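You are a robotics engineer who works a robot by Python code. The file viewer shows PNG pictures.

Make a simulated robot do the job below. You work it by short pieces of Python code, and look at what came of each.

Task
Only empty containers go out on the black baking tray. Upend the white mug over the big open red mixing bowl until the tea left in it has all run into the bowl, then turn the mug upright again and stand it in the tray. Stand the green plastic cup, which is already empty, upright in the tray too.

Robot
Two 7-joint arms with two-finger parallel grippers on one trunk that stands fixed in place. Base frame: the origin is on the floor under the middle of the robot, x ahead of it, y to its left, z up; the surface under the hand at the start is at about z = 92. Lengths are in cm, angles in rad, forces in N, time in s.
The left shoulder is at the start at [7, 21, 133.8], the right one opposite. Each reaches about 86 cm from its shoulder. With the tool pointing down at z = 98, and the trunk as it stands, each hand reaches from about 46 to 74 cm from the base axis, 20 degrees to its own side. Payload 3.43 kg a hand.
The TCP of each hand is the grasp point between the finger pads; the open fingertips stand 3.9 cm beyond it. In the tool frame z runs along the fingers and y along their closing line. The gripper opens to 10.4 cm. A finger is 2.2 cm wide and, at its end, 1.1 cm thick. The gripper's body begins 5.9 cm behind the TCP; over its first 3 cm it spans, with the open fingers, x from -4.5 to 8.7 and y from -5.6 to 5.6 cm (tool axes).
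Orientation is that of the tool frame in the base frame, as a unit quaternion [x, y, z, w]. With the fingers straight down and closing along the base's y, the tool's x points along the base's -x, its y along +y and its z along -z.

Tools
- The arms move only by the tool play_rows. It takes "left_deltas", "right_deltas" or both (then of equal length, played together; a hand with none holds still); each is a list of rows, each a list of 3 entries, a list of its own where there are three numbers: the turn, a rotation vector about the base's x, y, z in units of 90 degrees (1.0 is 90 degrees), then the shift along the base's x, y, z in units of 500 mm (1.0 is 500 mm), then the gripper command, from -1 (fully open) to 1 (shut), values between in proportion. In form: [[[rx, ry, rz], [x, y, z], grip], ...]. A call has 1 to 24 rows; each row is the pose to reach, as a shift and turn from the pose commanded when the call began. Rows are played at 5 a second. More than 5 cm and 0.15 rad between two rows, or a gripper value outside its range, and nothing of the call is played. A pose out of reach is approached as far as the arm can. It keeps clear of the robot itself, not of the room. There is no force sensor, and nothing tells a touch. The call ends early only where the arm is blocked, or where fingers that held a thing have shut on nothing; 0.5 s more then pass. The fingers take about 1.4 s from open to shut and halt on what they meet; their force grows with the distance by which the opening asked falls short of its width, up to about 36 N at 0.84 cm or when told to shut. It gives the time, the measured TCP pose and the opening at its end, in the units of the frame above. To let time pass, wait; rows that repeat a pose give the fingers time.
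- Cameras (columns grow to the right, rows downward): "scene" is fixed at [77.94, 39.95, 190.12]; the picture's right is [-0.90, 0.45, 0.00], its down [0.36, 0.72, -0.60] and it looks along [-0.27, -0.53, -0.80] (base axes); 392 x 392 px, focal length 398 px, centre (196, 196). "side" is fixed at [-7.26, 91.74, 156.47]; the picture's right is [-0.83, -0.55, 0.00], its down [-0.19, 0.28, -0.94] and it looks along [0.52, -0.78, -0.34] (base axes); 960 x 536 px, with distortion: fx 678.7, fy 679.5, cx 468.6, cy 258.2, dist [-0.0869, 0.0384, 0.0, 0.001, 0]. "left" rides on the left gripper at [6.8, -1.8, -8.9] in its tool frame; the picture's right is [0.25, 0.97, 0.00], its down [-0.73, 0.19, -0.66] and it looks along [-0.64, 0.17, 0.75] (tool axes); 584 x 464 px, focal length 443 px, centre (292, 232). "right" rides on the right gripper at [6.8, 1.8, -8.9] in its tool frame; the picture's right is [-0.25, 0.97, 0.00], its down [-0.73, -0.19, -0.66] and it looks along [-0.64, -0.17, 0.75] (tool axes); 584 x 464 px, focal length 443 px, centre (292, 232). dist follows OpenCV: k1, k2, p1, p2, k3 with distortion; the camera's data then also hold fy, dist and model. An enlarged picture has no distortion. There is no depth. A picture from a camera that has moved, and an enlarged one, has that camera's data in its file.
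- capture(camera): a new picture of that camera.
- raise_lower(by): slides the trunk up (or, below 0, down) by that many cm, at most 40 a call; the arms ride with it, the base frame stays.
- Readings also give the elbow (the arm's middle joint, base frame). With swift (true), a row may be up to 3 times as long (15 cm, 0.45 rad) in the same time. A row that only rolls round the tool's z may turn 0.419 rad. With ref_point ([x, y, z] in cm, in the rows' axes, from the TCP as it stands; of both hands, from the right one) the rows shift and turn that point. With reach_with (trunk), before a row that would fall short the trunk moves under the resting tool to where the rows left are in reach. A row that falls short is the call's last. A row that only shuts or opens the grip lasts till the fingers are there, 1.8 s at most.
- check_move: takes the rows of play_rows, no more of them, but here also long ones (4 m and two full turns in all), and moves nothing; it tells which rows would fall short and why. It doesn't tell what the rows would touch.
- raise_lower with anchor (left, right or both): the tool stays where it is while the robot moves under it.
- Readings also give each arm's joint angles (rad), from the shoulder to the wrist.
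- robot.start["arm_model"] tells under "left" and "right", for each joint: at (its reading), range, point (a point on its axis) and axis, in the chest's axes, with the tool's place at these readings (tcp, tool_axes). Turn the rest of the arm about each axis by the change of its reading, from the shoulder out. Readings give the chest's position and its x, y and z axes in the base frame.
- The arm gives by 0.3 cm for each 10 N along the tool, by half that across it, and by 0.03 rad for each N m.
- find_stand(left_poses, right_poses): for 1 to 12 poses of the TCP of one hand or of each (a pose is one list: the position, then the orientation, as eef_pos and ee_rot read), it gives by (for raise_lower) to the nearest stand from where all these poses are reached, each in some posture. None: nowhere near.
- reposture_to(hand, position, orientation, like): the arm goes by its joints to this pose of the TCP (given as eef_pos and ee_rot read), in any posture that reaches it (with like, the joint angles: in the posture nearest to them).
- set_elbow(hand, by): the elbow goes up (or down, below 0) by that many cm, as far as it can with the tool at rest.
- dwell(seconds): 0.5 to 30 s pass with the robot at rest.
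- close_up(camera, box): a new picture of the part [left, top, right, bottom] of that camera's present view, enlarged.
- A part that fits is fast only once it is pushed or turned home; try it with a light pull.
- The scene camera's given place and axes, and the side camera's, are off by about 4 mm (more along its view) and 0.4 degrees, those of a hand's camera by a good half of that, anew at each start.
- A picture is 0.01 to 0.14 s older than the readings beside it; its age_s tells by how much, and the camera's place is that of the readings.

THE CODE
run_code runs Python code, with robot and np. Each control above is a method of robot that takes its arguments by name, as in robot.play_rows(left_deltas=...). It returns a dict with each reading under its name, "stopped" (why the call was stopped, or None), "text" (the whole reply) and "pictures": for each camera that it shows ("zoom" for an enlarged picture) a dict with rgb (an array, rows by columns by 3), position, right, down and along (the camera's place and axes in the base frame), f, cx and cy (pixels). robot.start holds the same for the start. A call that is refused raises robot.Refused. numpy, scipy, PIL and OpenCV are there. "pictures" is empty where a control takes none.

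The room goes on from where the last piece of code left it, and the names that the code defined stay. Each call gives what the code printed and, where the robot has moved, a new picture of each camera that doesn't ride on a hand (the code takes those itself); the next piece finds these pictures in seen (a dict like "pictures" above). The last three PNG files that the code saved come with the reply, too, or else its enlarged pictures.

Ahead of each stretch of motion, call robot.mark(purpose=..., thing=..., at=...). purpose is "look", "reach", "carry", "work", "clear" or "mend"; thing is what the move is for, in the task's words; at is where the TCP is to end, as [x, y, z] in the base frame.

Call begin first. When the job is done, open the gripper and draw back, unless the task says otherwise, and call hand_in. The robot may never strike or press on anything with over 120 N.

Request:
begin()

```text
The code runs in /workdir/runs/start0.
t: 0.0
left_eef_pos: [50.36, 10.75, 132.29]
left_ee_rot: [-0.001, 1.0, 0.001, 0.0]
left_grip_width: 10.41
left_joint angles: [2.351, 0.269, -1.962, 1.543, -1.461, 0.745, 2.735]
left_elbow: [32.71, 27.59, 157.45]
right_eef_pos: [47.99, -36.86, 134.78]
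right_ee_rot: [0.0, 1.0, 0.0, -0.001]
right_grip_width: 10.44
right_joint angles: [-0.482, 2.552, 0.567, 1.51, -1.445, 0.836, 2.091]
right_elbow: [23.05, -39.5, 159.54]
trunk travel left (down, up): [-83.3, 10.7]
chest position: [0.53, -0.18, 133.79]
chest axes: [[1.0, -0.0002, -0.0039], [0.0002, 1.0, 0.001], [0.0039, -0.001, 1.0]]
at 0 s; pictures: scene, side
```

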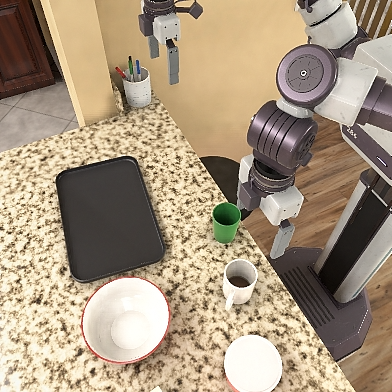

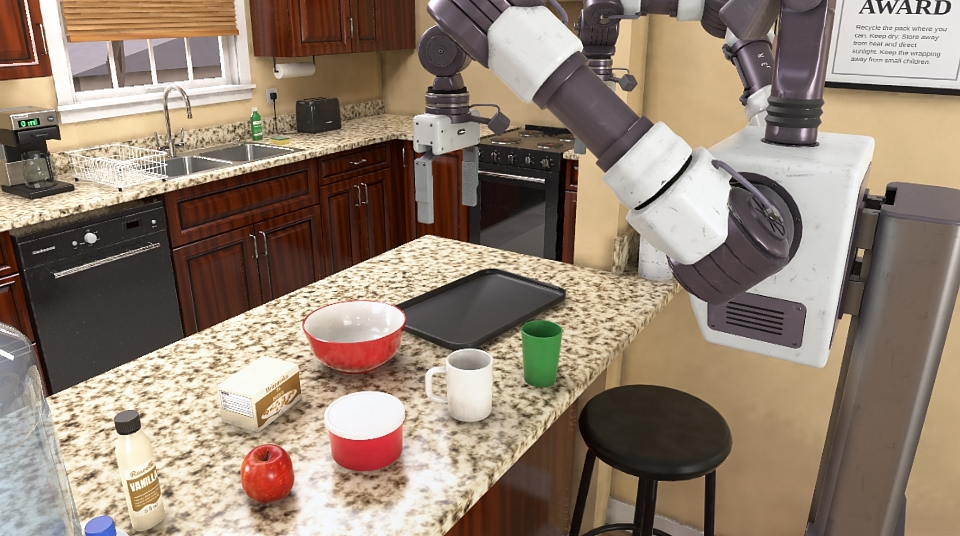

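```python
import json
from PIL import Image
print(robot.start.keys())
print(robot.start['arm_model'])
for k,v in robot.start['pictures'].items():
    print(k,{a:b for a,b in v.items() if a!='rgb'})
def sv(p,name):
    Image.fromarray(np.asarray(p['rgb']).astype(np.uint8)).save(name)
L0=robot.capture(camera='left')['pictures']['left']
R0=robot.capture(camera='right')['pictures']['right']
sv(L0,'L0.png');sv(R0,'R0.png')
print({a:b for a,b in L0.items() if a!='rgb'})
```

```text
dict_keys(['stopped', 'text', 't', 'left_eef_pos', 'left_ee_rot', 'left_grip_width', 'left_joint angles', 'left_elbow', 'right_eef_pos', 'right_ee_rot', 'right_grip_width', 'right_joint angles', 'right_elbow', 'trunk travel left (down, up)', 'chest position', 'chest axes', 'pictures', 'arm_model'])
{'left': {'at': [2.35096, 0.26861, -1.9614, 1.54339, -1.46084, 0.74578, 2.73563], 'range': [[-1.15192, 2.96706], [-0.40143, 2.56563], [-2.56563, 2.56563], [0.03491, 2.51327], [-1.46608, 1.46608], [-2.00713, 2.00713], [-3.00197, 3.00197]], 'point': [[6.48, 14.02, 0.04], [6.48, 21.08, 0.03], [13.76, 23.92, 7.28], [32.07, 27.83, 23.91], [44.39, 8.99, 24.26], [49.15, 11.01, 18.73], [49.19, 11.01, 13.23]], 'axis': [[0.0, -1.0, 0.001], [-0.7061, 0.0007, 0.7081], [-0.6827, -0.2661, -0.6805], [0.5814, 0.3664, -0.7265], [-0.6703, -0.2904, -0.6829], [-0.3946, 0.9189, -0.0035], [-0.0069, 0.0008, 1.0]], 'slides': [False, False, False, False, False, False, False], 'tcp': [49.29, 10.99, -1.22], 'tool_axes': [[-1.0, 0.0003, -0.0069], [0.0003, 1.0, -0.0008], [0.0069, -0.0008, -1.0]]}, 'right': {'at': [-0.48136, 2.55185, 0.56706, 1.51023, -1.44601, 0.83566, 2.09003], 'range': [[-1.15192, 2.96706], [-0.40143, 2.56563], [-2.56563, 2.56563], [0.03491, 2.51327], [-1.46608, 1.46608], [-2.00713, 2.00713], [-3.00197, 3.00197]],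 'point': [[6.48, -13.75, 0.06], [6.48, -20.82, 0.07], [10.55, -26.74, 7.94], [22.73, -39.19, 25.93], [43.98, -31.76, 26.45], [46.81, -36.65, 21.4], [46.84, -36.65, 15.9]], 'axis': [[0.0, -1.0, 0.001], [-0.8882, 0.0005, 0.4595], [0.3819, -0.5554, 0.7387], [-0.2615, 0.7017, 0.6628], [0.3276, -0.5814, 0.7448], [0.8683, 0.496, 0.0053], [0.0068, -0.0012, -1.0]], 'slides': [False, False, False, False, False, False, False], 'tcp': [46.94, -36.67, 1.45], 'tool_axes': [[-1.0, 0.0003, -0.0068], [0.0003, 1.0, -0.0012], [0.0068, -0.0012, -1.0]]}}
scene {'position': array([ 77.94,  39.95, 190.12]), 'right': array([-0.8955,  0.445 ,  0.    ]), 'down': array([ 0.3571,  0.7186, -0.5967]), 'along': array([-0.2656, -0.5344, -0.8024]), 'f': 397.7, 'cx': 196.0, 'cy': 196.0, 'age_s': 0.091}
right {'position': array([ 41.31, -35.06, 143.62]), 'right': array([0.2531, 0.9675, 0.0014]), 'down': array([ 0.7303, -0.192 ,  0.6556]), 'along': array([ 0.6345, -0.165 , -0.7551]), 'f': 442.8, 'cx': 292.0, 'cy': 232.0, 'age_s': 0.096}
left {'position': array([ 43.45,   9.01, 141.07]), 'right': array([-0.2535,  0.9673,  0.0023]), 'down': array([0.7297, 0.1896, 0.6569]), 'along': array([ 0.635 ,  0.1682, -0.7539]), 'f': 442.8, 'cx': 292.0, 'cy': 232.0, 'age_s': 0.111}
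side {'position': array([ -7.26,  91.74, 156.47]), 'right': array([-0.8339, -0.5519,  0.    ]), 'down': array([-0.1869,  0.2824, -0.9409]), 'along': array([ 0.5193, -0.7846, -0.3386]), 'f': 678.7, 'cx': 468.6, 'cy': 258.2, 'fy': 679.5, 'dist': array([-0.0869,  0.0384,  0.    ,  0.001 ,  0.    ]), 'model': 'radial', 'age_s': 0.09}
{'position': array([ 43.45,   9.01, 141.07]), 'right': array([-0.2535,  0.9673,  0.0023]), 'down': array([0.7297, 0.1896, 0.6569]), 'along': array([ 0.635 ,  0.1682, -0.7539]), 'f': 442.8, 'cx': 292.0, 'cy': 232.0, 'age_s': 0.111}
at 0 s; pictures: L0.png, R0.png
```

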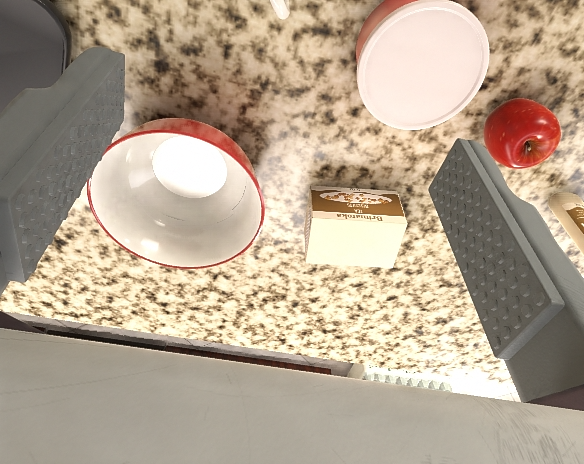

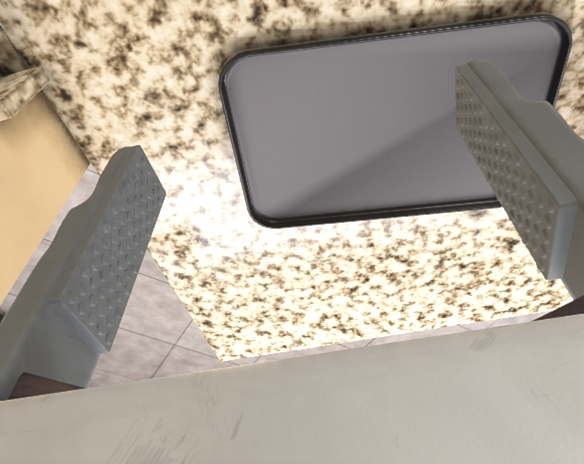

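```python
def cu(cam,box,name):
    r=robot.close_up(camera=cam,box=box)
    p=r['pictures']['zoom']; sv(p,name); 
    print(name,p['rgb'].shape,{a:b for a,b in p.items() if a!='rgb'})
    return p
Z1=cu('scene',[190,190,290,320],'z1.png')
Z2=cu('side',[410,305,580,435],'z2.png')
Z3=cu('side',[285,255,585,385],'z3.png')
```

```text
z1.png (392, 392, 3) {'position': array([ 77.94,  39.95, 190.12]), 'right': array([-0.8955,  0.445 ,  0.    ]), 'down': array([ 0.3571,  0.7186, -0.5967]), 'along': array([-0.2656, -0.5344, -0.8024]), 'f': 1199.2, 'cx': 63.3, 'cy': 18.1, 'age_s': 0.091}
z2.png (538, 960, 3) {'position': array([ -7.26,  91.74, 156.47]), 'right': array([-0.8339, -0.5519,  0.    ]), 'down': array([-0.1869,  0.2824, -0.9409]), 'along': array([ 0.5193, -0.7846, -0.3386]), 'f': 2781.6, 'cx': 371.1, 'cy': -191.8, 'age_s': 0.09}
z3.png (538, 960, 3) {'position': array([ -7.26,  91.74, 156.47]), 'right': array([-0.8339, -0.5519,  0.    ]), 'down': array([-0.1869,  0.2824, -0.9409]), 'along': array([ 0.5193, -0.7846, -0.3386]), 'f': 2154.5, 'cx': 588.7, 'cy': 70.9, 'age_s': 0.09}
at 0 s; pictures: z1.png, z2.png, z3.png
```

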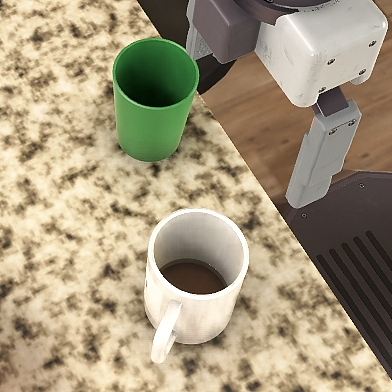

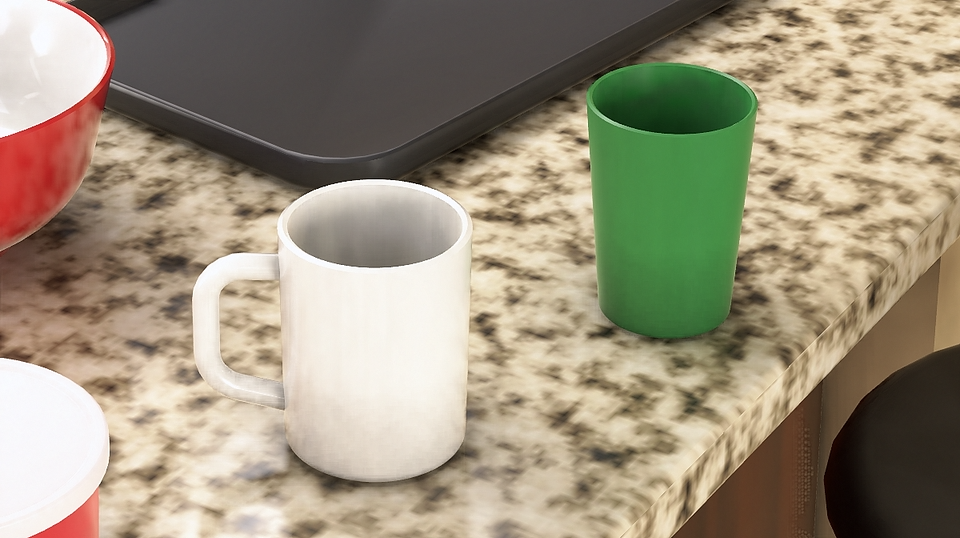

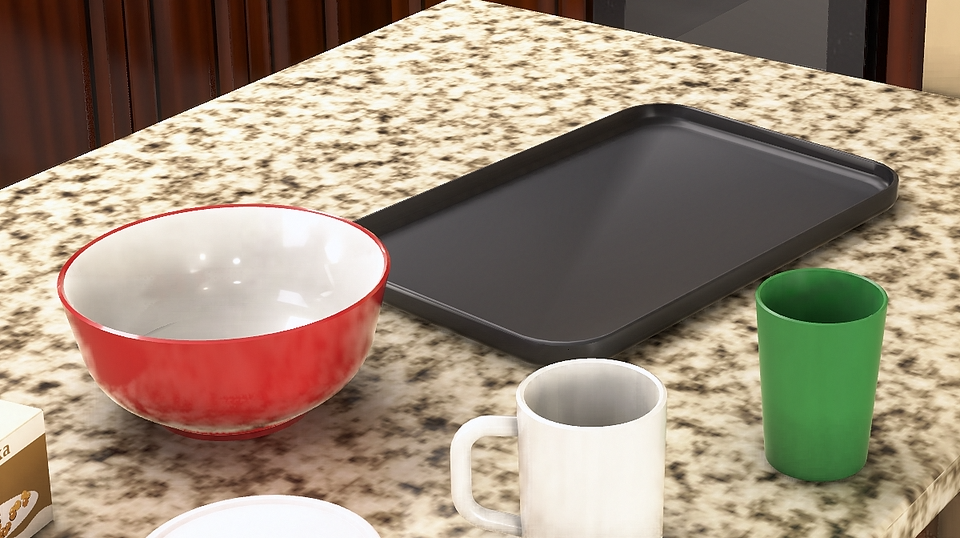

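```python
import cv2
from scipy.optimize import least_squares
from scipy.spatial.transform import Rotation as Rot
def ray(p,u,v):
    if 'dist' in p and p.get('dist') is not None:
        K=np.array([[p['f'],0,p['cx']],[0,p['fy'],p['cy']],[0,0,1]])
        x,y=cv2.undistortPoints(np.array([[[u,v]]],float),K,np.array(p['dist']))[0,0]
    else:
        x=(u-p['cx'])/p['f'];y=(v-p['cy'])/p['f']
    d=np.array(p['along'])+x*np.array(p['right'])+y*np.array(p['down'])
    return np.array(p['position']),d/np.linalg.norm(d)
def atz(p,u,v,z):
    o,d=ray(p,u,v); return o+d*(z-o[2])/d[2]
def proj(p,P):
    P=np.atleast_2d(P)-np.array(p['position'])
    z=P@np.array(p['along']);x=P@np.array(p['right'])/z;y=P@np.array(p['down'])/z
    if p.get('dist') is not None:
        k1,k2,p1,p2,k3=p['dist'];r2=x*x+y*y;s=1+k1*r2+k2*r2*r2
        x,y=x*s+2*p1*x*y+p2*(r2+2*x*x),y*s+p1*(r2+2*y*y)+2*p2*x*y
    return np.c_[x*p['f']+p['cx'],y*p.get('fy',p['f'])+p['cy']]
def tri(obs):
    A=np.zeros((3,3));b=np.zeros(3)
    for p,u,v in obs:
        o,d=ray(p,u,v);M=np.eye(3)-np.outer(d,d);A+=M;b+=M@o
    X=np.linalg.solve(A,b)
    return X,[np.linalg.norm(np.cross(X-ray(p,u,v)[0],ray(p,u,v)[1])) for p,u,v in obs]
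def fitcirc(obs,x0,zfix=None):
    def res(x):
        z=x[2] if zfix is None else zfix
        return [np.linalg.norm(atz(p,u,v,z)[:2]-x[:2])-x[3] for p,pts in obs for u,v in pts]
    s=least_squares(res,x0); return s.x.round(2),np.abs(s.fun).max().round(2)
mug=fitcirc([(Z1,[(148,251),(198,208),(249,255),(198,300),(163,220),(235,222),(162,283),(236,285)]),(Z2,[(277,226),(372,179),(472,224),(375,273),(310,193),(438,193),(305,259),(445,257)])],[45,5,103,4])
cup=fitcirc([(Z1,[(112,72),(155,38),(199,74),(156,109)]),(Z2,[(586,98),(668,62),(758,102),(675,138)])],[42,-10,103,4])
print('mug',mug,'cup',cup)
S=robot.start['pictures']['scene'];SD=robot.start['pictures']['side']
bowl=fitcirc([(S,[(81,322),(128,277),(171,317),(124,364)]),(Z3,[(57,285),(240,204),(391,262),(200,343)]),(L0,[(87,190),(265,210),(186,269)])],[70,0,101,10])
print('bowl',bowl)
for z in (91,91.5,92,92.5):
    print(z,'mugbase',atz(Z2,377,483,z),'cupbase',atz(Z2,665,339,z),atz(Z1,149,162,z))
Z4=cu('scene',[45,145,185,290],'z4.png')
Z5=cu('scene',[205,245,275,315],'z5.png')
Z6=cu('scene',[70,265,185,380],'z6.png')
```

```text
mug (array([ 49.16,   6.62, 101.43,   4.01]), np.float64(0.26)) cup (array([ 44.  ,  -9.87, 101.92,   3.85]), np.float64(0.21))
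bowl (array([ 77.72,   4.12, 100.41,  10.09]), np.float64(0.39))
91 mugbase [47.27634833  8.89872739 91.        ] cupbase [42.7162728 -7.9562832 91.       ] [45.4203814 -7.2701127 91.       ]
91.5 mugbase [46.85984956  9.53139329 91.5       ] cupbase [42.33459972 -7.19489414 91.5       ] [45.58442306 -7.031916   91.5       ]
92 mugbase [46.4433508  10.16405919 92.        ] cupbase [41.95292664 -6.43350509 92.        ] [45.74846472 -6.79371931 92.        ]
92.5 mugbase [46.02685203 10.79672509 92.5       ] cupbase [41.57125356 -5.67211603 92.5       ] [45.91250638 -6.55552261 92.5       ]
z4.png (392, 392, 3) {'position': array([ 77.94,  39.95, 190.12]), 'right': array([-0.8955,  0.445 ,  0.    ]), 'down': array([ 0.3571,  0.7186, -0.5967]), 'along': array([-0.2656, -0.5344, -0.8024]), 'f': 1075.2, 'cx': 415.0, 'cy': 137.9, 'age_s': 0.091}
z5.png (392, 392, 3) {'position': array([ 77.94,  39.95, 190.12]), 'right': array([-0.8955,  0.445 ,  0.    ]), 'down': array([ 0.3571,  0.7186, -0.5967]), 'along': array([-0.2656, -0.5344, -0.8024]), 'f': 2227.1, 'cx': -50.4, 'cy': -274.4, 'age_s': 0.091}
z6.png (392, 392, 3) {'position': array([ 77.94,  39.95, 190.12]), 'right': array([-0.8955,  0.445 ,  0.    ]), 'down': array([ 0.3571,  0.7186, -0.5967]), 'along': array([-0.2656, -0.5344, -0.8024]), 'f': 1355.6, 'cx': 429.5, 'cy': -235.2, 'age_s': 0.091}
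at 0 s; pictures: z4.png, z5.png, z6.png
```

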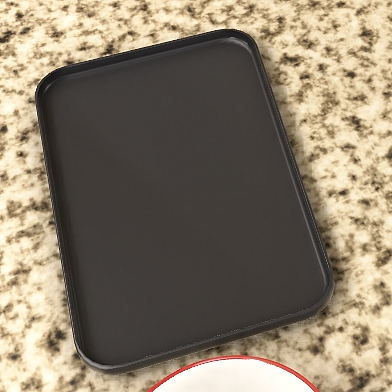

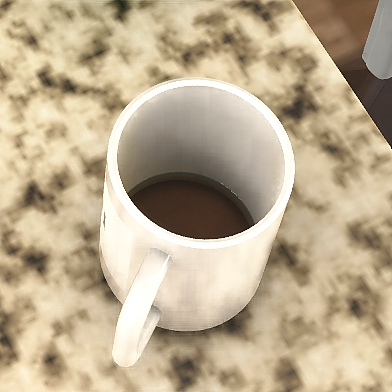

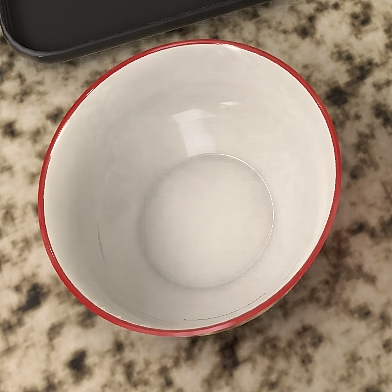

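```python
np.set_printoptions(precision=2,suppress=True,linewidth=160)
print('tray corners')
for a,b,c in [((248,35),(893,170),(228,60)),((42,80),(655,104),(258,222)),((85,360),None,None),((327,305),(548,344),(560,20))]:
    o=[(Z4,*a)]
    if b:o.append((Z3,*b))
    if c:o.append((R0,*c))
    print(atz(Z4,*a,93.3), tri(o) if len(o)>1 else '')
print('handle',tri([(Z5,160,255),(Z2,277,265)]),tri([(Z5,127,345),(Z2,206,290)]))
print('red tub',fitcirc([(S,[(224,364),(252,335),(282,364),(254,393)]),(SD,[(324,414),(365,391),(405,411),(364,438)]),(L0,[(357,72),(489,52),(415,129)])],[50,25,100,7]))
print('butter',[atz(L0,u,v,97.5) for u,v in [(311,213),(407,220),(394,268),(306,264)]], tri([(L0,311,213),(SD,299,366)]))
print('edge',[atz(S,u,v,91.4) for u,v in [(160,102),(240,222),(350,385)]],[atz(SD,u,v,91.4) for u,v in [(680,285),(420,535)]])
print('apple',tri([(L0,522,133),(SD,267,473)]))
print('pen cup',atz(S,138,103,91.4))
print('liquid level?',[ (z,np.linalg.norm(atz(Z5,185,178,z)[:2]-np.array([49.16,6.62]))) for z in (92,93,94,95,96)])
```

```text
tray corners
[ 57.07 -47.39  93.3 ] (array([ 56.91, -46.55,  94.15]), [np.float64(0.34220588803671387), np.float64(0.22293104226436872), np.float64(0.28076924387749524)])
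[ 81.19 -51.49  93.3 ] (array([ 80.81, -50.9 ,  93.3 ]), [np.float64(0.5672992100520774), np.float64(0.22434759831008133), np.float64(0.5150202489794986)])
[ 86.62 -14.71  93.3 ] 
[63.14 -9.71 93.3 ] (array([ 62.91, -10.26,  92.76]), [np.float64(0.275057653861333), np.float64(0.6623983823166397), np.float64(0.7255188185883069)])
handle (array([52.38,  8.97, 99.59]), [np.float64(0.17710932273402816), np.float64(0.1771093227340194)]) (array([55.  , 11.09, 98.37]), [np.float64(0.6266874529981686), np.float64(0.6266874529981719)])
red tub (array([56.36, 25.29, 98.27,  6.32]), np.float64(0.38))
butter [array([76.48, 20.24, 97.5 ]), array([74.49, 32.42, 97.5 ]), array([83.03, 34.31, 97.5 ]), array([85.38, 22.12, 97.5 ])] (array([76.11, 20.12, 98.1 ]), [np.float64(0.07292911722776349), np.float64(0.07292911722774102)])
edge [array([ 37.8 , -71.18,  91.4 ]), array([ 37.89, -11.46,  91.4 ]), array([37.7 , 38.08, 91.4 ])] [array([ 36.04, -72.07,  91.4 ]), array([37.72, 35.59, 91.4 ])]
apple (array([60.89, 41.19, 95.02]), [np.float64(0.0286854337435084), np.float64(0.02868543374349819)])
pen cup [ 45.4  -74.33  91.4 ]
liquid level? [(92, np.float64(3.437823948013626)), (93, np.float64(2.96110575832821)), (94, np.float64(2.486963469238967)), (95, np.float64(2.017214280514085)), (96, np.float64(1.5558424664942618))]
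at 0 s; pictures: none, as the robot has not moved
```

```python
from scipy.spatial.transform import Slerp
AM=robot.start['arm_model']
CH=np.array(robot.start['chest position'])
def fk(h,q,ch=None,full=False):
    m=AM[h];R=np.eye(3);t=np.zeros(3);pts=[]
    for i in range(7):
        p=np.array(m['point'][i]);a=np.array(m['axis'][i]);a=a/np.linalg.norm(a)
        pts.append(R@p+t)
        Ri=Rot.from_rotvec(a*(q[i]-m['at'][i])).as_matrix()
        t=t+R@(p-Ri@p);R=R@Ri
    c=CH if ch is None else ch
    P=R@np.array(m['tcp'])+t+c;T=R@np.array(m['tool_axes']).T
    if full:return P,Rot.from_matrix(T),np.array(pts)+c
    return P,Rot.from_matrix(T)
def ik(h,P,Rr,q0,w=0.3,ch=None):
    lo,hi=np.array(AM[h]['range']).T
    def f(q):
        p,r=fk(h,q,ch);return np.r_[p-P,30*(r*Rr.inv()).as_rotvec(),w*(q-q0)]
    s=least_squares(f,np.clip(q0,lo+1e-3,hi-1e-3),bounds=(lo,hi));return s.x,np.linalg.norm(s.fun[:6])
def side(az,pitch,roll=0):
    az,pitch,roll=np.radians([az,pitch,roll])
    z=np.array([np.cos(az)*np.cos(pitch),np.sin(az)*np.cos(pitch),-np.sin(pitch)])
    x=np.array([np.cos(az)*np.sin(pitch),np.sin(az)*np.sin(pitch),np.cos(pitch)])
    return Rot.from_matrix(np.c_[x,np.cross(z,x),z])*Rot.from_rotvec([0,0,roll])
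rng=np.random.default_rng(0)
def sols(h,P,Rr,n=12,ch=None):
    lo,hi=np.array(AM[h]['range']).T;out=[]
    for i in range(n):
        q,e=ik(h,np.array(P,float),Rr,rng.uniform(lo,hi),w=0.05,ch=ch)
        if e<0.1: out.append((q,fk(h,q,ch,True)[2][3]))
    out.sort(key=lambda a:a[1][2])
    for q,e in out:print('  ',q,e)
for h in('left','right'):
  for nm,P,Rr in [('grasp',[49.2,6.6,97],side(12,20)),('pour',[77,8,110],side(-5,10,150 if h=='left' else -150)),('place',[70,-20,97.5],side(-30 if h=='left' else 0,20))]:
    print(h,nm);sols(h,P,Rr)
```

```text
left grasp
   [-0.24 -0.4  -0.39  1.91  0.66 -0.31  2.59] [  2.28   5.93 101.82]
   [ 0.8   0.3  -1.5   1.87 -1.16 -2.01 -0.36] [ 32.17  28.42 109.72]
   [ 0.92  0.31 -1.69  1.89 -0.89 -1.96 -0.46] [ 34.44  28.95 112.53]
   [ 1.03  0.3  -1.88  1.91 -0.61 -1.93 -0.57] [ 36.37  28.8  115.22]
   [ 1.04  0.3  -1.89  1.92 -0.59 -1.93 -0.58] [ 36.49  28.76 115.39]
   [ 1.12  0.28 -2.04  1.93 -0.36 -1.91 -0.67] [ 37.82  28.13 117.41]
   [ 1.28  0.17 -2.38  1.93  0.21 -1.91 -0.9 ] [ 40.31  24.73 121.7 ]
left pour
   [ 0.57 -0.26  0.    1.32  0.11 -0.49  0.26] [ 28.25  11.62 106.75]
   [ 0.69  0.12 -0.66  1.31  0.31 -0.59  0.91] [ 31.54  23.39 108.08]
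   [ 0.59 -0.4   0.23  1.32  0.03 -0.48  0.05] [ 27.94   7.65 108.19]
   [ 1.37  0.36 -1.98  1.31  0.3  -0.88  2.22] [ 40.38  30.68 125.98]
left place
   [ 1.1  -0.22 -1.92  0.68  0.16 -0.44 -1.53] [ 36.96  10.27 117.68]
   [ 1.18 -0.25 -2.13  0.68  0.13 -0.47 -1.28] [ 37.61   9.58 119.47]
right grasp
   [ 0.16  0.   -1.12  1.76  0.99 -0.62  3.  ] [ 14.14 -18.45  99.03]
   [-0.23 -0.4  -0.48  1.81  0.38 -0.43  2.6 ] [  2.54  -5.86 101.9 ]
   [ 0.57  0.1  -1.71  1.7   1.42 -0.9  -3.  ] [ 26.   -21.61 103.71]
   [ 0.61  0.1  -1.77  1.69  1.47 -0.93 -2.98] [ 27.14 -21.5  104.45]
   [ 1.24 -0.03 -2.11  1.77 -0.92 -1.65 -0.19] [ 39.98 -17.24 120.86]
   [ 1.26 -0.03 -2.15  1.78 -0.81 -1.64 -0.26] [ 40.21 -17.34 121.44]
right pour
   [ 0.9  -0.4  -0.79  0.61  0.77 -0.43  0.85] [ 33.32  -5.16 115.76]
   [ 0.9  -0.4  -0.79  0.61  0.77 -0.43  0.85] [ 33.32  -5.16 115.77]
   [ 1.14 -0.17 -1.61  0.76  0.44 -0.98  1.8 ] [ 38.33 -11.96 119.45]
   [ 1.17 -0.16 -1.67  0.78  0.37 -1.01  1.91] [ 38.8  -12.35 120.27]
   [ 1.29 -0.16 -1.85  0.82  0.06 -1.08  2.34] [ 40.11 -12.63 123.63]
   [ 1.36 -0.19 -1.97  0.81 -0.16 -1.07  2.64] [ 40.45 -11.7  125.79]
   [ 1.5  -0.38 -2.41  0.68 -0.64 -0.82 -2.87] [ 38.94  -5.82 129.39]
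right place
   [ 0.44 -0.4   0.6   1.44 -0.2  -0.59  2.56] [ 23.53  -8.73 104.76]
   [ 0.44 -0.4   0.6   1.44 -0.2  -0.59  2.56] [ 23.53  -8.73 104.76]
   [ 0.44 -0.4   0.6   1.44 -0.2  -0.59  2.56] [ 23.53  -8.73 104.76]
   [ 0.44 -0.4   0.6   1.44 -0.2  -0.59  2.56] [ 23.53  -8.73 104.76]
   [ 0.47  0.4  -0.69  1.44  0.27 -0.61 -2.54] [ 24.35 -32.91 105.09]
   [ 0.59  0.51 -0.97  1.43  0.34 -0.66 -2.32] [ 26.52 -36.07 108.12]
   [ 0.63  0.53 -1.04  1.43  0.35 -0.67 -2.26] [ 27.13 -36.71 108.99]
   [ 1.48  0.41 -2.57  1.43  0.32 -0.97 -0.94] [ 39.93 -33.48 128.31]
   [ 1.48  0.41 -2.57  1.43  0.32 -0.97 -0.94] [ 39.93 -33.48 128.31]
at 0 s; pictures: none, as the robot has not moved
```

```python
TZ=91.4
MUG=np.array([49.16,6.62]);BOWL=np.array([77.72,4.12]);CUP=np.array([44.0,-9.87])
cmd={h:(np.array(robot.start[h+'_eef_pos'],float),Rot.from_quat(robot.start[h+'_ee_rot'])) for h in('left','right')}
def rows(h,poses,base=None):
    P0,R0_=cmd[h] if base is None else base
    return [[list(map(float,(R*R0_.inv()).as_rotvec()/(np.pi/2))),list(map(float,(np.array(P)-P0)/50)),float(g)] for P,R,g in poses]
def steps(h,poses):
    P0,R0_=cmd[h];d=[];a=[]
    for P,R,g in poses:
        d.append(np.linalg.norm(P-P0));a.append((R*R0_.inv()).magnitude());P0,R0_=P,R
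    return np.array(d),np.array(a)
def trap(n,r=3):
    v=np.array([min(1,(i+1)/(r+0.0),(n-i)/(r+0.0)) for i in range(n)]);return np.cumsum(v)/v.sum()
def bez(pts,s):
    pts=[np.array(p,float) for p in pts]
    while len(pts)>1: pts=[a*(1-s)+b*s for a,b in zip(pts[:-1],pts[1:])]
    return pts[0]
def track(h,poses,q0,every=1):
    q=np.array(q0,float)
    for i,(P,R,g) in enumerate(poses):
        q,e=ik(h,np.array(P),R,q,w=0.5)
        if i%every==0 or i==len(poses)-1:
            pts=fk(h,q,None,True)[2];print(i,np.array(P),q,round(e,2),'elb',pts[3],'j5',pts[4])
    return q
AZ,AL=6,25
Rg=side(AZ,AL);zt=Rg.apply([0,0,1])
G=np.r_[MUG,96.6]-1.2*zt
PRE=G-9.5*zt
print(G,PRE,(side(0,90,-180)*cmd['left'][1].inv()).magnitude())
P0=cmd['left'][0]
app=[(bez([P0,[45,8,118],PRE-3*zt+[0,0,4],PRE],s),side(AZ,90+(AL-90)*s,-174*(1-s)),-1) for s in trap(24,2.6)]
print(steps('left',app))
q=track('left',app+[(G,Rg,-1)],robot.start['left_joint angles'],3)
key=[app[i] for i in (3,7,11,15,19,23)]+[(G,Rg,-1),(G+[3,0,12],Rg,-1),(np.array([76,-1,111]),side(-14,25),-1),(np.array([77,-2,108]),side(-14,15,-90),-1),(np.array([78,2,114]),side(-14,2,-165),-1),(np.array([77,-2,110]),side(-14,15,-90),-1),(np.array([75,-8,111]),side(-20,25),-1),(np.array([70,-20,106]),side(-30,25),-1),(np.array([70,-20,97.4]),side(-30,25),-1)]
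print(robot.check_move(left_deltas=rows('left',key))['text'])
track('left',key[6:],q)
```

```text
[48.08  6.51 97.11] [ 39.52   5.61 101.12] 0.0028284252391304566
(array([0.8 , 1.59, 2.05, 2.02, 1.99, 1.95, 1.91, 1.87, 1.82, 1.76, 1.7 , 1.63, 1.56, 1.48, 1.4 , 1.32, 1.23, 1.15, 1.06, 0.98, 0.91, 0.85, 0.62, 0.31]), array([0.06, 0.11, 0.15, 0.15, 0.15, 0.15, 0.15, 0.15, 0.15, 0.15, 0.15, 0.15, 0.15, 0.15, 0.15, 0.15, 0.15, 0.15, 0.15, 0.15, 0.15, 0.15, 0.11, 0.06]))
0 [ 50.08  10.61 131.55] [ 2.33  0.27 -1.96  1.57 -1.43  0.71  2.72] 0.0 elb [ 32.96  27.82 157.26] j5 [ 44.96   8.77 157.13]
3 [ 47.96   9.6  126.4 ] [ 2.29  0.34 -1.9   1.9  -1.29  0.45  2.67] 0.0 elb [ 33.52  30.16 155.78] j5 [ 40.43   9.02 152.28]
6 [ 45.57   8.55 121.15] [ 2.24  0.31 -1.91  2.17 -1.23  0.16  2.55] 0.0 elb [ 34.84  29.13 154.51] j5 [ 36.04   7.98 146.89]
9 [ 43.28   7.6  116.31] [ 2.17  0.17 -1.96  2.37 -1.25 -0.14  2.46] 0.0 elb [ 36.93  24.31 152.89] j5 [ 31.82   5.76 141.2 ]
12 [ 41.3    6.79 111.91] [ 2.08 -0.09 -2.07  2.49 -1.38 -0.4   2.47] 0.0 elb [ 38.39  15.11 149.71] j5 [ 27.2    2.66 134.66]
15 [ 39.82   6.15 108.03] [ 2.   -0.4  -2.29  2.5  -1.47 -0.57  2.46] 1.02 elb [ 36.7    4.93 145.4 ] j5 [ 23.38   0.34 127.84]
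18 [ 39.05   5.74 104.7 ] [ 1.91 -0.4  -2.4   2.4  -1.47 -0.68  2.  ] 5.62 elb [ 37.82   5.14 142.37] j5 [ 25.33  -0.09 124.38]
21 [ 39.18   5.59 101.99] [ 1.8  -0.4  -2.52  2.26 -1.47 -0.79  1.55] 9.33 elb [ 38.7    5.4  138.93] j5 [ 27.43  -0.2  120.26]
24 [48.08  6.51 97.11] [ 1.56 -0.28 -2.57  1.87 -1.47 -1.01  1.1 ] 5.82 elb [ 40.71   9.63 131.06] j5 [ 33.82  -1.05 112.48]
left hand would fall short: row 4, 5, 6, 7, 8, 9, 13, 14, 15 (row 4: the arm would meet the robot's body; short by 2.2 cm and 0.209 rad; another posture of the arm reaches the last pose; with reach_with the robot looks for a place from which the rows are in reach)
0 [48.08  6.51 97.11] [ 1.56 -0.28 -2.57  1.87 -1.47 -1.01  1.1 ] 5.82 elb [ 40.72   9.64 131.05] j5 [ 33.83  -1.04 112.46]
1 [ 51.08   6.51 109.11] [ 1.94 -0.4  -2.57  2.16 -1.47 -0.8   1.34] 2.26 elb [ 37.73   5.51 143.3 ] j5 [ 31.46  -0.73 122.6 ]
2 [ 76  -1 111] [ 1.81 -0.05 -2.57  1.27 -0.23 -0.57 -0.39] 0.05 elb [ 41.94  17.44 140.  ] j5 [ 54.76   5.84 125.58]
3 [ 77  -2 108] [ 1.41  0.16 -2.03  1.15  0.1  -0.75  0.31] 0.01 elb [ 41.85  23.71 126.82] j5 [ 54.69   8.61 116.15]
4 [ 78   2 114] [ 1.16  0.29 -1.59  1.21  0.45 -0.61  0.95] 0.01 elb [ 39.07  28.17 120.05] j5 [ 53.58  12.29 113.4 ]
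5 [ 77  -2 110] [ 1.46  0.17 -2.03  1.2   0.05 -0.76  0.36] 0.01 elb [ 42.12  24.1  128.58] j5 [ 54.83   8.58 118.37]
6 [ 75  -8 111] [ 1.79 -0.17 -2.57  1.18 -0.2  -0.51 -0.4 ] 0.01 elb [ 41.45  13.42 139.15] j5 [ 54.22   1.08 125.31]
7 [ 70 -20 106] [ 1.64 -0.36 -2.57  1.   -0.15 -0.48 -0.48] 0.01 elb [ 39.72   6.74 133.71] j5 [ 51.03  -7.19 120.1 ]
8 [ 70.  -20.   97.4] [ 1.35 -0.37 -2.57  0.7  -0.04 -0.44 -0.68] 0.02 elb [ 38.13   6.41 124.21] j5 [ 50.85  -6.64 110.99]
at 0 s; pictures: scene, side
```

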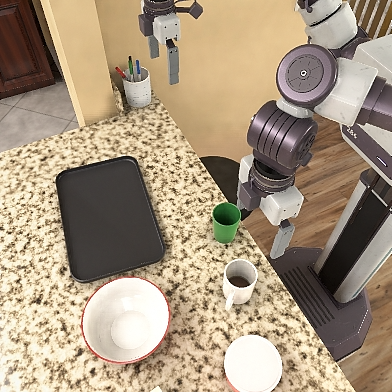

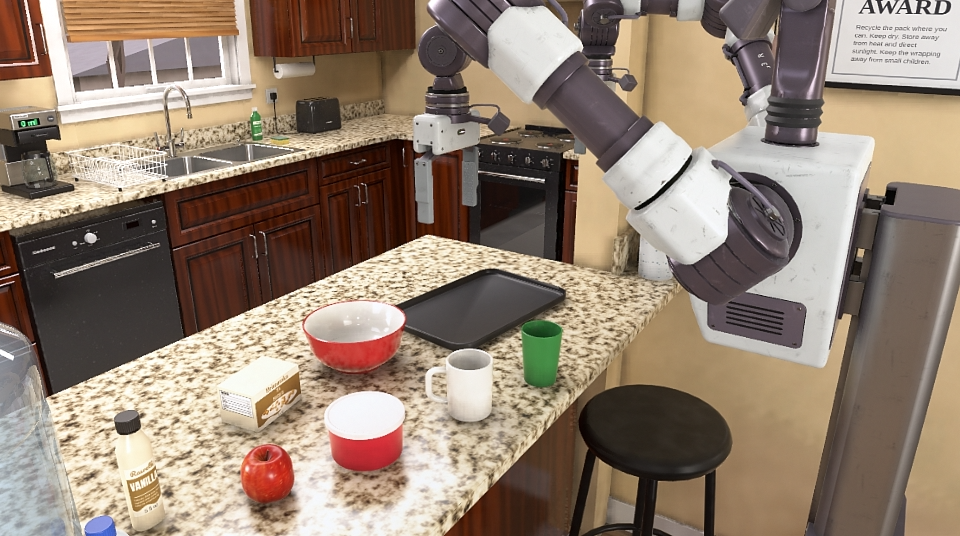

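```python
def atplane(p,u,v,ax,val):
    o,d=ray(p,u,v);return o+d*(val-o[ax])/d[ax]
print([atplane(SD,u,v,1,12) for u,v in [(705,337),(825,366),(872,140)]])
def fam(h,P,Rr,ch=None,n=30):
    lo,hi=np.array(AM[h]['range']).T;out=[]
    for i in range(n):
        q,e=ik(h,np.array(P,float),Rr,rng.uniform(lo,hi),w=0.02,ch=ch)
        if e<0.05 and all(np.abs(q-o[0]).max()>0.25 for o in out): out.append((q,fk(h,q,ch,True)[2]))
    out.sort(key=lambda a:a[0][0])
    for q,e in out:print('  ',q,'elb',e[3],'j5',e[4],'j6',e[5])
import time
t=time.time()
for h,az,al in [('left',0,30),('left',0,40),('right',15,30),('right',30,30),('right',30,40)]:
    R_=side(az,al);z_=R_.apply([0,0,1]);G_=np.r_[MUG,97]-1.2*z_
    print(h,az,al);fam(h,G_,R_)
    print(' pre');fam(h,G_-4*z_+[0,0,6],R_)
print(time.time()-t)
```

```text
[array([  9.94,  12.  , 118.62]), array([ -4.08,  12.  , 118.62]), array([ -4.31,  12.  , 144.89])]
left 0 30
   [-0.24 -0.4  -0.32  2.09  0.57 -0.72  2.44] elb [  2.31   6.13 101.73] j5 [ 24.01   3.4  107.1 ] j6 [ 30.84   6.62 107.58]
   [-0.07 -0.07 -0.68  2.07  0.99 -0.79  2.6 ] elb [ 7.05 16.55 98.45] j5 [ 23.92   3.85 106.24] j6 [ 30.84   6.62 107.58]
   [ 0.79  0.39 -1.36  2.04 -1.35 -1.75 -0.42] elb [ 31.56  31.72 110.36] j5 [ 35.4    9.67 112.79] j6 [ 30.84   6.61 107.57]
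   [ 1.04  0.43 -1.76  2.08 -0.79 -1.69 -0.62] elb [ 35.67  33.08 116.48] j5 [ 34.68  10.95 112.45] j6 [ 30.84   6.61 107.57]
   [ 1.18  0.41 -1.99  2.09 -0.44 -1.67 -0.75] elb [ 37.65  32.56 119.84] j5 [ 34.25  11.74 111.97] j6 [ 30.84   6.61 107.58]
   [ 1.33  0.32 -2.31  2.1   0.07 -1.66 -0.95] elb [ 39.98  30.09 123.89] j5 [ 33.64  12.75 111.01] j6 [ 30.84   6.61 107.58]
   [ 1.43  0.2  -2.57  2.09  0.53 -1.67 -1.13] elb [ 41.47  26.25 126.46] j5 [ 33.11  13.43 109.94] j6 [ 30.84   6.61 107.58]
 pre
   [-0.12 -0.4  -0.62  2.37  1.27 -0.81  1.88] elb [  5.7    5.38 101.76] j5 [ 22.03   1.38 116.72] j6 [ 27.38   6.62 115.57]
   [ 0.24  0.1  -0.48  2.37 -1.47 -1.85 -1.27] elb [ 18.16  23.14 100.04] j5 [ 30.25  13.56 116.44] j6 [ 27.38   6.61 115.58]
   [ 0.73  0.49 -1.29  2.36 -0.62 -1.87 -1.23] elb [ 29.61  34.99 110.13] j5 [ 30.51  13.43 116.56] j6 [ 27.38   6.61 115.58]
left 0 40
   [-0.01 -0.28 -0.54  2.08  1.22 -0.95  2.17] elb [  9.3    9.71 100.06] j5 [ 27.34   1.54 110.76] j6 [ 32.96   6.62 110.59]
   [ 0.46  0.27 -0.76  2.06 -1.47 -1.67 -0.89] elb [ 24.44  28.5  103.68] j5 [ 36.57  12.45 113.79] j6 [ 32.96   6.61 110.6 ]
   [ 0.55  0.39 -0.96  2.08 -1.14 -1.62 -1.  ] elb [ 26.35  31.95 106.  ] j5 [ 35.89  12.97 113.46] j6 [ 32.96   6.61 110.6 ]
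   [ 0.69  0.49 -1.24  2.11 -0.67 -1.59 -1.19] elb [ 28.72  35.05 109.35] j5 [ 34.88  13.65 112.62] j6 [ 32.96   6.61 110.6 ]
   [ 0.81  0.53 -1.45  2.11 -0.32 -1.58 -1.35] elb [ 30.54  36.22 111.87] j5 [ 34.1   13.99 111.82] j6 [ 32.96   6.61 110.6 ]
   [ 0.92  0.54 -1.67  2.12  0.01 -1.58 -1.5 ] elb [ 32.4   36.42 114.21] j5 [ 33.36  14.16 110.97] j6 [ 32.96   6.61 110.6 ]
   [ 1.03  0.51 -1.88  2.11  0.35 -1.58 -1.65] elb [ 34.37  35.69 116.41] j5 [ 32.64  14.15 110.07] j6 [ 32.96   6.61 110.6 ]
   [ 1.65 -0.26 -2.57  2.07 -1.38 -0.99  1.07] elb [ 40.97  10.07 134.06] j5 [ 31.74   1.07 115.6 ] j6 [ 32.96   6.61 110.59]
 pre
   [ 0.16 -0.05 -0.31  2.37 -1.07 -1.84 -1.88] elb [15.76 18.18 99.38] j5 [ 30.01  13.57 116.19] j6 [ 29.9    6.61 119.17]
   [ 0.39  0.32 -0.79  2.37 -0.49 -1.85 -1.84] elb [ 22.34  29.89 102.92] j5 [ 30.24  13.62 116.32] j6 [ 29.9    6.61 119.17]
   [ 0.63  0.46 -1.14  2.37 -0.14 -1.85 -1.82] elb [ 27.5   34.29 107.91] j5 [ 30.37  13.65 116.44] j6 [ 29.9    6.61 119.17]
   [ 0.97  0.52 -1.62  2.37  0.27 -1.85 -1.79] elb [ 33.59  35.97 115.47] j5 [ 30.49  13.7  116.59] j6 [ 29.9    6.61 119.17]
   [ 1.36  0.41 -2.17  2.37  0.77 -1.85 -1.76] elb [ 39.52  32.67 125.15] j5 [ 30.59  13.76 116.79] j6 [ 29.9    6.61 119.17]
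right 15 30
   [-0.18 -0.4  -0.55  1.91  0.58 -0.71  2.47] elb [  3.95  -5.7  101.82] j5 [ 24.     3.09 107.09] j6 [ 31.46   1.88 107.57]
   [-0.01 -0.17 -0.82  1.89  0.83 -0.79  2.66] elb [  8.87 -12.69  99.25] j5 [ 24.06   2.47 106.09] j6 [ 31.46   1.88 107.57]
   [ 0.19 -0.01 -1.1   1.87  1.06 -0.89  2.85] elb [ 15.19 -18.03  99.3 ] j5 [ 24.32   1.73 105.05] j6 [ 31.46   1.88 107.57]
   [ 1.27  0.12 -2.23  1.92  0.26 -1.5  -1.29] elb [ 40.5  -22.78 121.81] j5 [ 33.92  -4.99 109.68] j6 [ 31.47   1.87 107.58]
 pre
   [-0.08 -0.4  -0.82  2.17  1.2  -0.85  2.02] elb [  6.58  -5.11 101.96] j5 [ 21.41   4.5  115.91] j6 [ 28.12   0.99 115.57]
   [ 0.08 -0.27 -0.99  2.16  1.47 -0.89  2.07] elb [ 11.59  -9.1  100.58] j5 [ 21.44   4.56 115.53] j6 [ 28.12   0.99 115.57]
   [ 0.58  0.12 -1.    2.17 -1.24 -1.76 -1.11] elb [ 27.96 -22.75 105.08] j5 [ 32.64  -4.72 117.74] j6 [ 28.13   0.97 115.58]
   [ 0.77  0.23 -1.28  2.19 -0.83 -1.73 -1.19] elb [ 32.28 -26.13 109.25] j5 [ 32.25  -5.13 117.37] j6 [ 28.13   0.97 115.58]
   [ 1.16  0.25 -1.85  2.2  -0.04 -1.71 -1.39] elb [ 38.94 -26.83 119.15] j5 [ 31.55  -5.75 116.26] j6 [ 28.13   0.97 115.58]
   [ 1.32  0.18 -2.1   2.19  0.32 -1.71 -1.48] elb [ 40.94 -24.66 123.59] j5 [ 31.27  -5.92 115.67] j6 [ 28.13   0.97 115.58]
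right 30 30
   [-0.18 -0.4  -0.27  1.97 -0.05 -0.92  2.66] elb [  4.14  -6.42 101.46] j5 [ 26.14  -3.45 105.24] j6 [ 33.29  -2.54 107.57]
   [-0.02 -0.06 -0.61  1.97  0.17 -0.93  3.  ] elb [  8.88 -17.33  98.46] j5 [ 26.86  -5.28 104.65] j6 [ 33.3   -2.54 107.57]
   [ 0.41  0.31 -1.23  1.96  0.46 -0.99 -2.76] elb [ 21.75 -29.15 102.45] j5 [ 28.83  -7.88 104.56] j6 [ 33.3   -2.55 107.57]
   [ 0.65  0.37 -1.55  1.96  0.56 -1.04 -2.51] elb [ 27.96 -31.21 106.89] j5 [ 30.05  -8.87 104.95] j6 [ 33.3   -2.55 107.57]
   [ 1.48  0.05 -2.57  1.96  0.51 -1.23 -1.3 ] elb [ 42.21 -21.27 128.29] j5 [ 35.69  -9.13 110.48] j6 [ 33.31  -2.55 107.58]
 pre
   [-0.18 -0.4  -0.47  2.25  0.39 -1.19  2.36] elb [  4.18  -5.9  101.7 ] j5 [ 23.53  -2.43 112.69] j6 [ 30.29  -4.27 115.57]
   [ 0.13  0.03 -0.9   2.25  0.81 -1.21  2.66] elb [ 13.47 -19.6   98.84] j5 [ 23.94  -4.16 111.45] j6 [ 30.29  -4.27 115.57]
   [ 0.61  0.28 -1.52  2.24  1.24 -1.26  3.  ] elb [ 27.28 -27.99 105.39] j5 [ 24.96  -6.19 110.55] j6 [ 30.3   -4.28 115.57]
   [ 0.98  0.28 -1.98  2.23  1.47 -1.3  -3.  ] elb [ 35.37 -28.18 113.5 ] j5 [ 26.2   -7.86 110.31] j6 [ 30.34  -4.3  115.56]
   [ 1.4   0.12 -1.87  2.23 -1.47 -1.38  0.06] elb [ 41.95 -22.53 127.02] j5 [ 32.21  -2.69 122.75] j6 [ 30.3   -4.27 115.58]
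   [ 1.46  0.19 -1.96  2.24 -1.03 -1.37 -0.3 ] elb [ 42.1  -24.79 128.95] j5 [ 33.37  -5.07 122.47] j6 [ 30.3   -4.27 115.59]
   [ 1.53  0.22 -2.11  2.25 -0.5  -1.37 -0.71] elb [ 42.12 -26.35 130.91] j5 [ 34.03  -7.69 121.23] j6 [ 30.31  -4.27 115.58]
   [ 1.58  0.16 -2.47  2.25  0.6  -1.37 -1.5 ] elb [ 42.39 -24.92 132.08] j5 [ 33.12 -11.21 116.81] j6 [ 30.31  -4.28 115.58]
   [ 1.58  0.2  -2.38  2.25  0.3  -1.37 -1.28] elb [ 42.28 -25.85 132.28] j5 [ 33.65 -10.56 118.18] j6 [ 30.31  -4.28 115.58]
right 30 40
   [ 0.1  -0.04 -0.7   1.97  0.3  -1.2   3.  ] elb [ 13.07 -17.73  98.89] j5 [ 28.91  -3.94 107.02] j6 [ 35.13  -1.49 110.59]
   [ 0.36  0.23 -0.97  1.97  0.02 -1.22 -2.59] elb [ 21.14 -26.52 101.61] j5 [ 31.91  -7.68 107.63] j6 [ 35.13  -1.49 110.59]
   [ 0.48  0.29 -1.09  1.97 -0.09 -1.22 -2.33] elb [ 24.41 -28.68 103.72] j5 [ 33.27  -8.54 108.54] j6 [ 35.13  -1.49 110.59]
   [ 0.66  0.35 -1.26  1.97 -0.24 -1.21 -1.98] elb [ 28.88 -30.54 107.39] j5 [ 35.02  -9.06 110.16] j6 [ 35.14  -1.49 110.6 ]
   [ 0.86  0.37 -1.47  1.97 -0.35 -1.19 -1.65] elb [ 33.16 -31.11 111.86] j5 [ 36.44  -8.83 111.97] j6 [ 35.14  -1.49 110.6 ]
   [ 1.05  0.35 -1.67  1.97 -0.41 -1.16 -1.37] elb [ 36.69 -30.42 116.52] j5 [ 37.33  -8.1  113.59] j6 [ 35.14  -1.49 110.6 ]
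   [ 1.31  0.25 -1.98  1.97 -0.45 -1.12 -0.99] elb [ 40.64 -27.23 123.86] j5 [ 37.9   -6.47 115.6 ] j6 [ 35.14  -1.49 110.6 ]
   [ 1.67 -0.07 -2.45  1.97 -0.38 -1.05 -0.4 ] elb [ 42.35 -16.54 135.09] j5 [ 37.28  -3.22 117.66] j6 [ 35.14  -1.48 110.6 ]
 pre
   [ 0.09 -0.4  -0.12  2.22 -1.17 -1.56 -2.49] elb [ 13.02  -6.82 101.72] j5 [ 31.38  -8.96 114.58] j6 [ 32.48  -3.02 119.16]
   [ 0.41  0.18 -1.01  2.23  0.42 -1.54 -2.95] elb [ 22.6  -25.02 102.06] j5 [ 28.87  -6.74 113.63] j6 [ 32.47  -3.02 119.16]
   [ 1.45  0.15 -1.75  2.21 -1.42 -1.08 -0.08] elb [ 42.24 -23.5  129.13] j5 [ 34.09  -2.67 126.57] j6 [ 32.48  -3.01 119.18]
   [ 1.72  0.04 -2.09  2.22 -1.07 -1.05  0.  ] elb [ 42.4  -19.78 137.84] j5 [ 33.59  -2.35 126.64] j6 [ 32.48  -3.01 119.17]
   [ 2.08 -0.33 -2.57  2.23 -0.48 -1.01  0.17] elb [ 37.13  -8.   147.77] j5 [ 32.76  -1.62 126.62] j6 [ 32.48  -3.01 119.17]
21.068740606307983
at 0 s; pictures: none, as the robot has not moved
```

```python
def chk(h,key):
    r=robot.check_move(**{h+'_deltas':rows(h,[(np.array(k[0],float),k[1],-1) for k in key])});return r['text']
for az,al in [(0,30),(0,40),(-8,35),(8,35)]:
    R_=side(az,al);z_=R_.apply([0,0,1]);G_=np.r_[MUG,97]-1.2*z_
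    key=[([50,9,122],side(az,60,-90)),(G_-5*z_+[0,0,7],R_),(G_,R_),(G_+[6,0,12],R_),([76,-1,111],side(-14,al)),([77,-2,108],side(-14,15,-90)),([78,2,114],side(-14,2,-165)),([77,-2,110],side(-14,15,-90)),([75,-8,111],side(-20,al)),([70,-19,106],side(-30,al)),([70,-19,97.6],side(-30,al))]
    print(az,al,chk('left',key))
    print('    ',chk('left',key[:2]))
    print('    ',chk('left',key[:3]))
Rd=cmd['right'][1]
print(chk('right',[([44,-9.9,112],Rd),([44,-9.9,100],Rd),([44,-9.9,108],Rd),([67,-35,108],Rd),([67,-35,100.5],Rd)]))
print(robot.find_stand(right_poses=[[44,-9.9,100,0,1,0,0],[67,-35,100.5,0,1,0,0]])['text'])
```

```text
0 30 left hand would fall short: row 2, 3, 4, 5, 6, 9, 10, 11 (row 2: joint 5, 7 at its end (1 is at the shoulder); short by 10.9 cm and 3.142 rad; another posture of the arm reaches the last pose; with reach_with the robot looks for a place from which the rows are in reach)
     left hand would fall short: row 2 (row 2: joint 5, 7 at its end (1 is at the shoulder); short by 10.9 cm and 3.142 rad; another posture of the arm reaches the last pose; with reach_with the robot looks for a place from which the rows are in reach)
     left hand would fall short: row 2, 3 (row 2: joint 5, 7 at its end (1 is at the shoulder); short by 10.9 cm and 3.142 rad; another posture of the arm reaches the last pose; with reach_with the robot looks for a place from which the rows are in reach)
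0 40 left hand would fall short: row 2, 3, 4, 5, 6, 9, 10, 11 (row 2: joint 5, 7 at its end (1 is at the shoulder); short by 10.6 cm and 3.264 rad; another posture of the arm reaches the last pose; with reach_with the robot looks for a place from which the rows are in reach)
     left hand would fall short: row 2 (row 2: joint 5, 7 at its end (1 is at the shoulder); short by 10.6 cm and 3.264 rad; another posture of the arm reaches the last pose; with reach_with the robot looks for a place from which the rows are in reach)
     left hand would fall short: row 2, 3 (row 2: joint 5, 7 at its end (1 is at the shoulder); short by 10.6 cm and 3.264 rad; another posture of the arm reaches the last pose; with reach_with the robot looks for a place from which the rows are in reach)
-8 35 left hand would fall short: row 2, 3, 4, 5, 6, 9, 10, 11 (row 2: joint 5, 7 at its end (1 is at the shoulder); short by 10.0 cm and 3.019 rad; another posture of the arm reaches the last pose; with reach_with the robot looks for a place from which the rows are in reach)
     left hand would fall short: row 2 (row 2: joint 5, 7 at its end (1 is at the shoulder); short by 10.0 cm and 3.019 rad; another posture of the arm reaches the last pose; with reach_with the robot looks for a place from which the rows are in reach)
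     left hand would fall short: row 2, 3 (row 2: joint 5, 7 at its end (1 is at the shoulder); short by 10.0 cm and 3.019 rad; another posture of the arm reaches the last pose; with reach_with the robot looks for a place from which the rows are in reach)
8 35 left hand would fall short: row 2, 3, 4, 5, 6, 9, 10, 11 (row 2: the arm would meet the robot's body; short by 4.4 cm and 0.454 rad; another posture of the arm reaches the last pose; with reach_with the robot looks for a place from which the rows are in reach)
     left hand would fall short: row 2 (row 2: the arm would meet the robot's body; short by 4.4 cm and 0.454 rad; the last pose is in reach with the trunk moved by 5.0 cm; with reach_with the robot looks for a place from which the rows are in reach)
     left hand would fall short: row 2, 3 (row 2: the arm would meet the robot's body; short by 4.4 cm and 0.454 rad; another posture of the arm reaches the last pose; with reach_with the robot looks for a place from which the rows are in reach)
right hand would fall short: row 1, 2, 3, 4, 5 (row 1: joint 1, 2, 5, 7 at its end (1 is at the shoulder); short by 9.0 cm and 0.0 rad; another posture of the arm reaches the last pose; with reach_with the robot looks for a place from which the rows are in reach)
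by: None
at 0 s; pictures: scene, side
```

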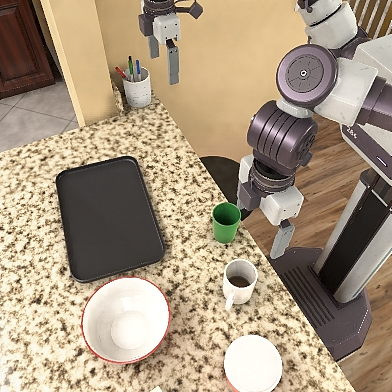

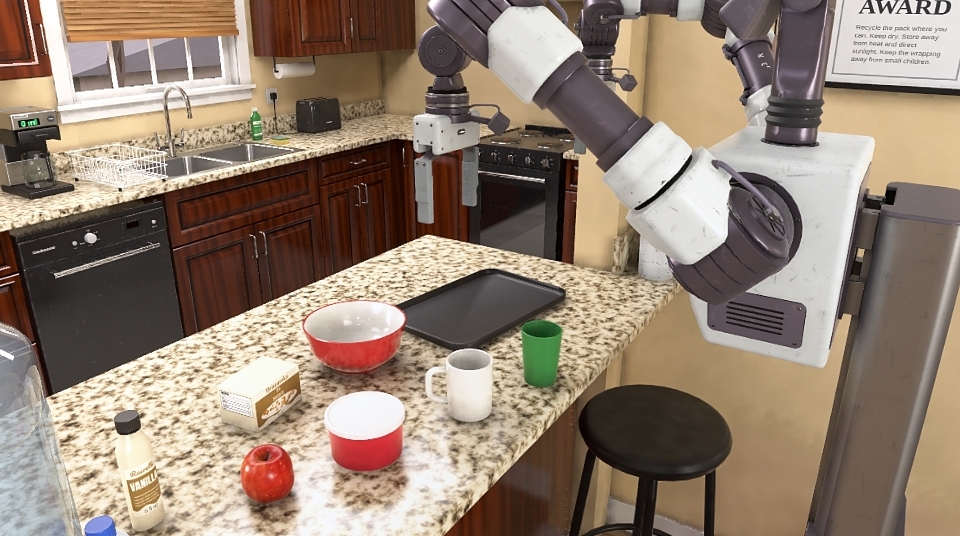

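```python
qL0=np.array(robot.start['left_joint angles'])
for az,al in [(0,30),(3,28),(0,35)]:
    R_=side(az,al);z_=R_.apply([0,0,1]);G_=np.r_[MUG,97]-1.2*z_
    PRE_=G_-4*z_+[0,0,7]
    q1,e=ik('left',PRE_,R_,np.array([1.3,0.45,-2.0,2.37,0.3,-1.8,-1.2]),w=0.1)
    print(az,al,PRE_,q1,e)
    jp=[fk('left',qL0+(q1-qL0)*s) for s in np.linspace(0,1,9)[1:]]
    for P,R in jp: print('   ',P,R.apply([0,0,1]))
    key=jp+[(G_,R_),(G_+[6,0,12],R_),([76,-1,111],side(-14,al)),([77,-2,108],side(-14,15,-90)),([78,2,114],side(-14,2,-165)),([77,-2,110],side(-14,15,-90)),([75,-8,111],side(-20,al)),([70,-19,106],side(-30,al)),([70,-19,97.6],side(-30,al))]
    print(chk('left',key))
```

```text
0 30 [ 44.66   6.62 106.6 ] [ 1.33  0.42 -2.1   2.38  0.16 -1.89 -1.24] 0.00013718524476484973
    [ 54.69   9.41 125.65] [ 0.2  -0.01 -0.98]
    [ 57.51   6.07 119.72] [ 0.37 -0.12 -0.92]
    [ 58.13   1.99 115.27] [ 0.5  -0.27 -0.82]
    [ 57.01  -1.44 112.49] [ 0.61 -0.4  -0.68]
    [ 54.89  -3.03 111.05] [ 0.71 -0.45 -0.54]
    [ 52.27  -2.12 110.1 ] [ 0.81 -0.4  -0.44]
    [ 49.08   1.29 108.73] [ 0.88 -0.24 -0.42]
    [ 44.66   6.62 106.6 ] [ 0.87  0.   -0.5 ]
left hand would fall short: row 8, 9, 12, 13, 14, 15 (row 8: joint 6 at its end (1 is at the shoulder); short by 6.3 cm and 5.306 rad; another posture of the arm reaches the last pose; with reach_with the robot looks for a place from which the rows are in reach)
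3 28 [ 44.57   6.38 106.44] [ 1.33  0.37 -2.12  2.36  0.14 -1.96 -1.17] 0.00022339229649740857
    [ 54.88   9.37 125.62] [ 0.21 -0.   -0.98]
    [ 57.88   5.94 119.68] [ 0.39 -0.1  -0.92]
    [ 58.62   1.76 115.21] [ 0.53 -0.25 -0.81]
    [ 57.53  -1.75 112.4 ] [ 0.64 -0.38 -0.67]
    [ 55.36  -3.38 110.92] [ 0.73 -0.43 -0.52]
    [ 52.61  -2.46 109.92] [ 0.83 -0.37 -0.42]
    [ 49.23   1.   108.53] [ 0.9 -0.2 -0.4]
    [ 44.58   6.38 106.44] [ 0.88  0.05 -0.47]
left hand would fall short: row 11, 12, 13, 14, 15 (row 11: joint 6 at its end (1 is at the shoulder); short by 20.6 cm and 5.376 rad; another posture of the arm reaches the last pose; with reach_with the robot looks for a place from which the rows are in reach)
0 35 [ 44.9    6.62 106.98] [ 1.27  0.46 -2.01  2.39  0.35 -1.86 -1.52] 0.00044484603885022896
    [ 54.68   8.57 125.6 ] [ 0.2  -0.04 -0.98]
    [ 57.29   4.32 119.87] [ 0.36 -0.19 -0.91]
    [ 57.67  -0.43 115.97] [ 0.48 -0.36 -0.8 ]
    [ 56.49  -4.03 113.97] [ 0.59 -0.5  -0.64]
    [ 54.64  -5.23 113.17] [ 0.7  -0.53 -0.48]
    [ 52.5   -3.53 112.32] [ 0.81 -0.44 -0.4 ]
    [ 49.61   0.74 110.31] [ 0.87 -0.25 -0.43]
    [ 44.9    6.62 106.98] [ 0.82 -0.   -0.57]
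left hand would fall short: row 8, 12, 13, 14, 15 (row 8: joint 6 at its end (1 is at the shoulder); short by 7.1 cm and 5.288 rad; another posture of the arm reaches the last pose; with reach_with the robot looks for a place from which the rows are in reach)
at 0 s; pictures: scene, side
```

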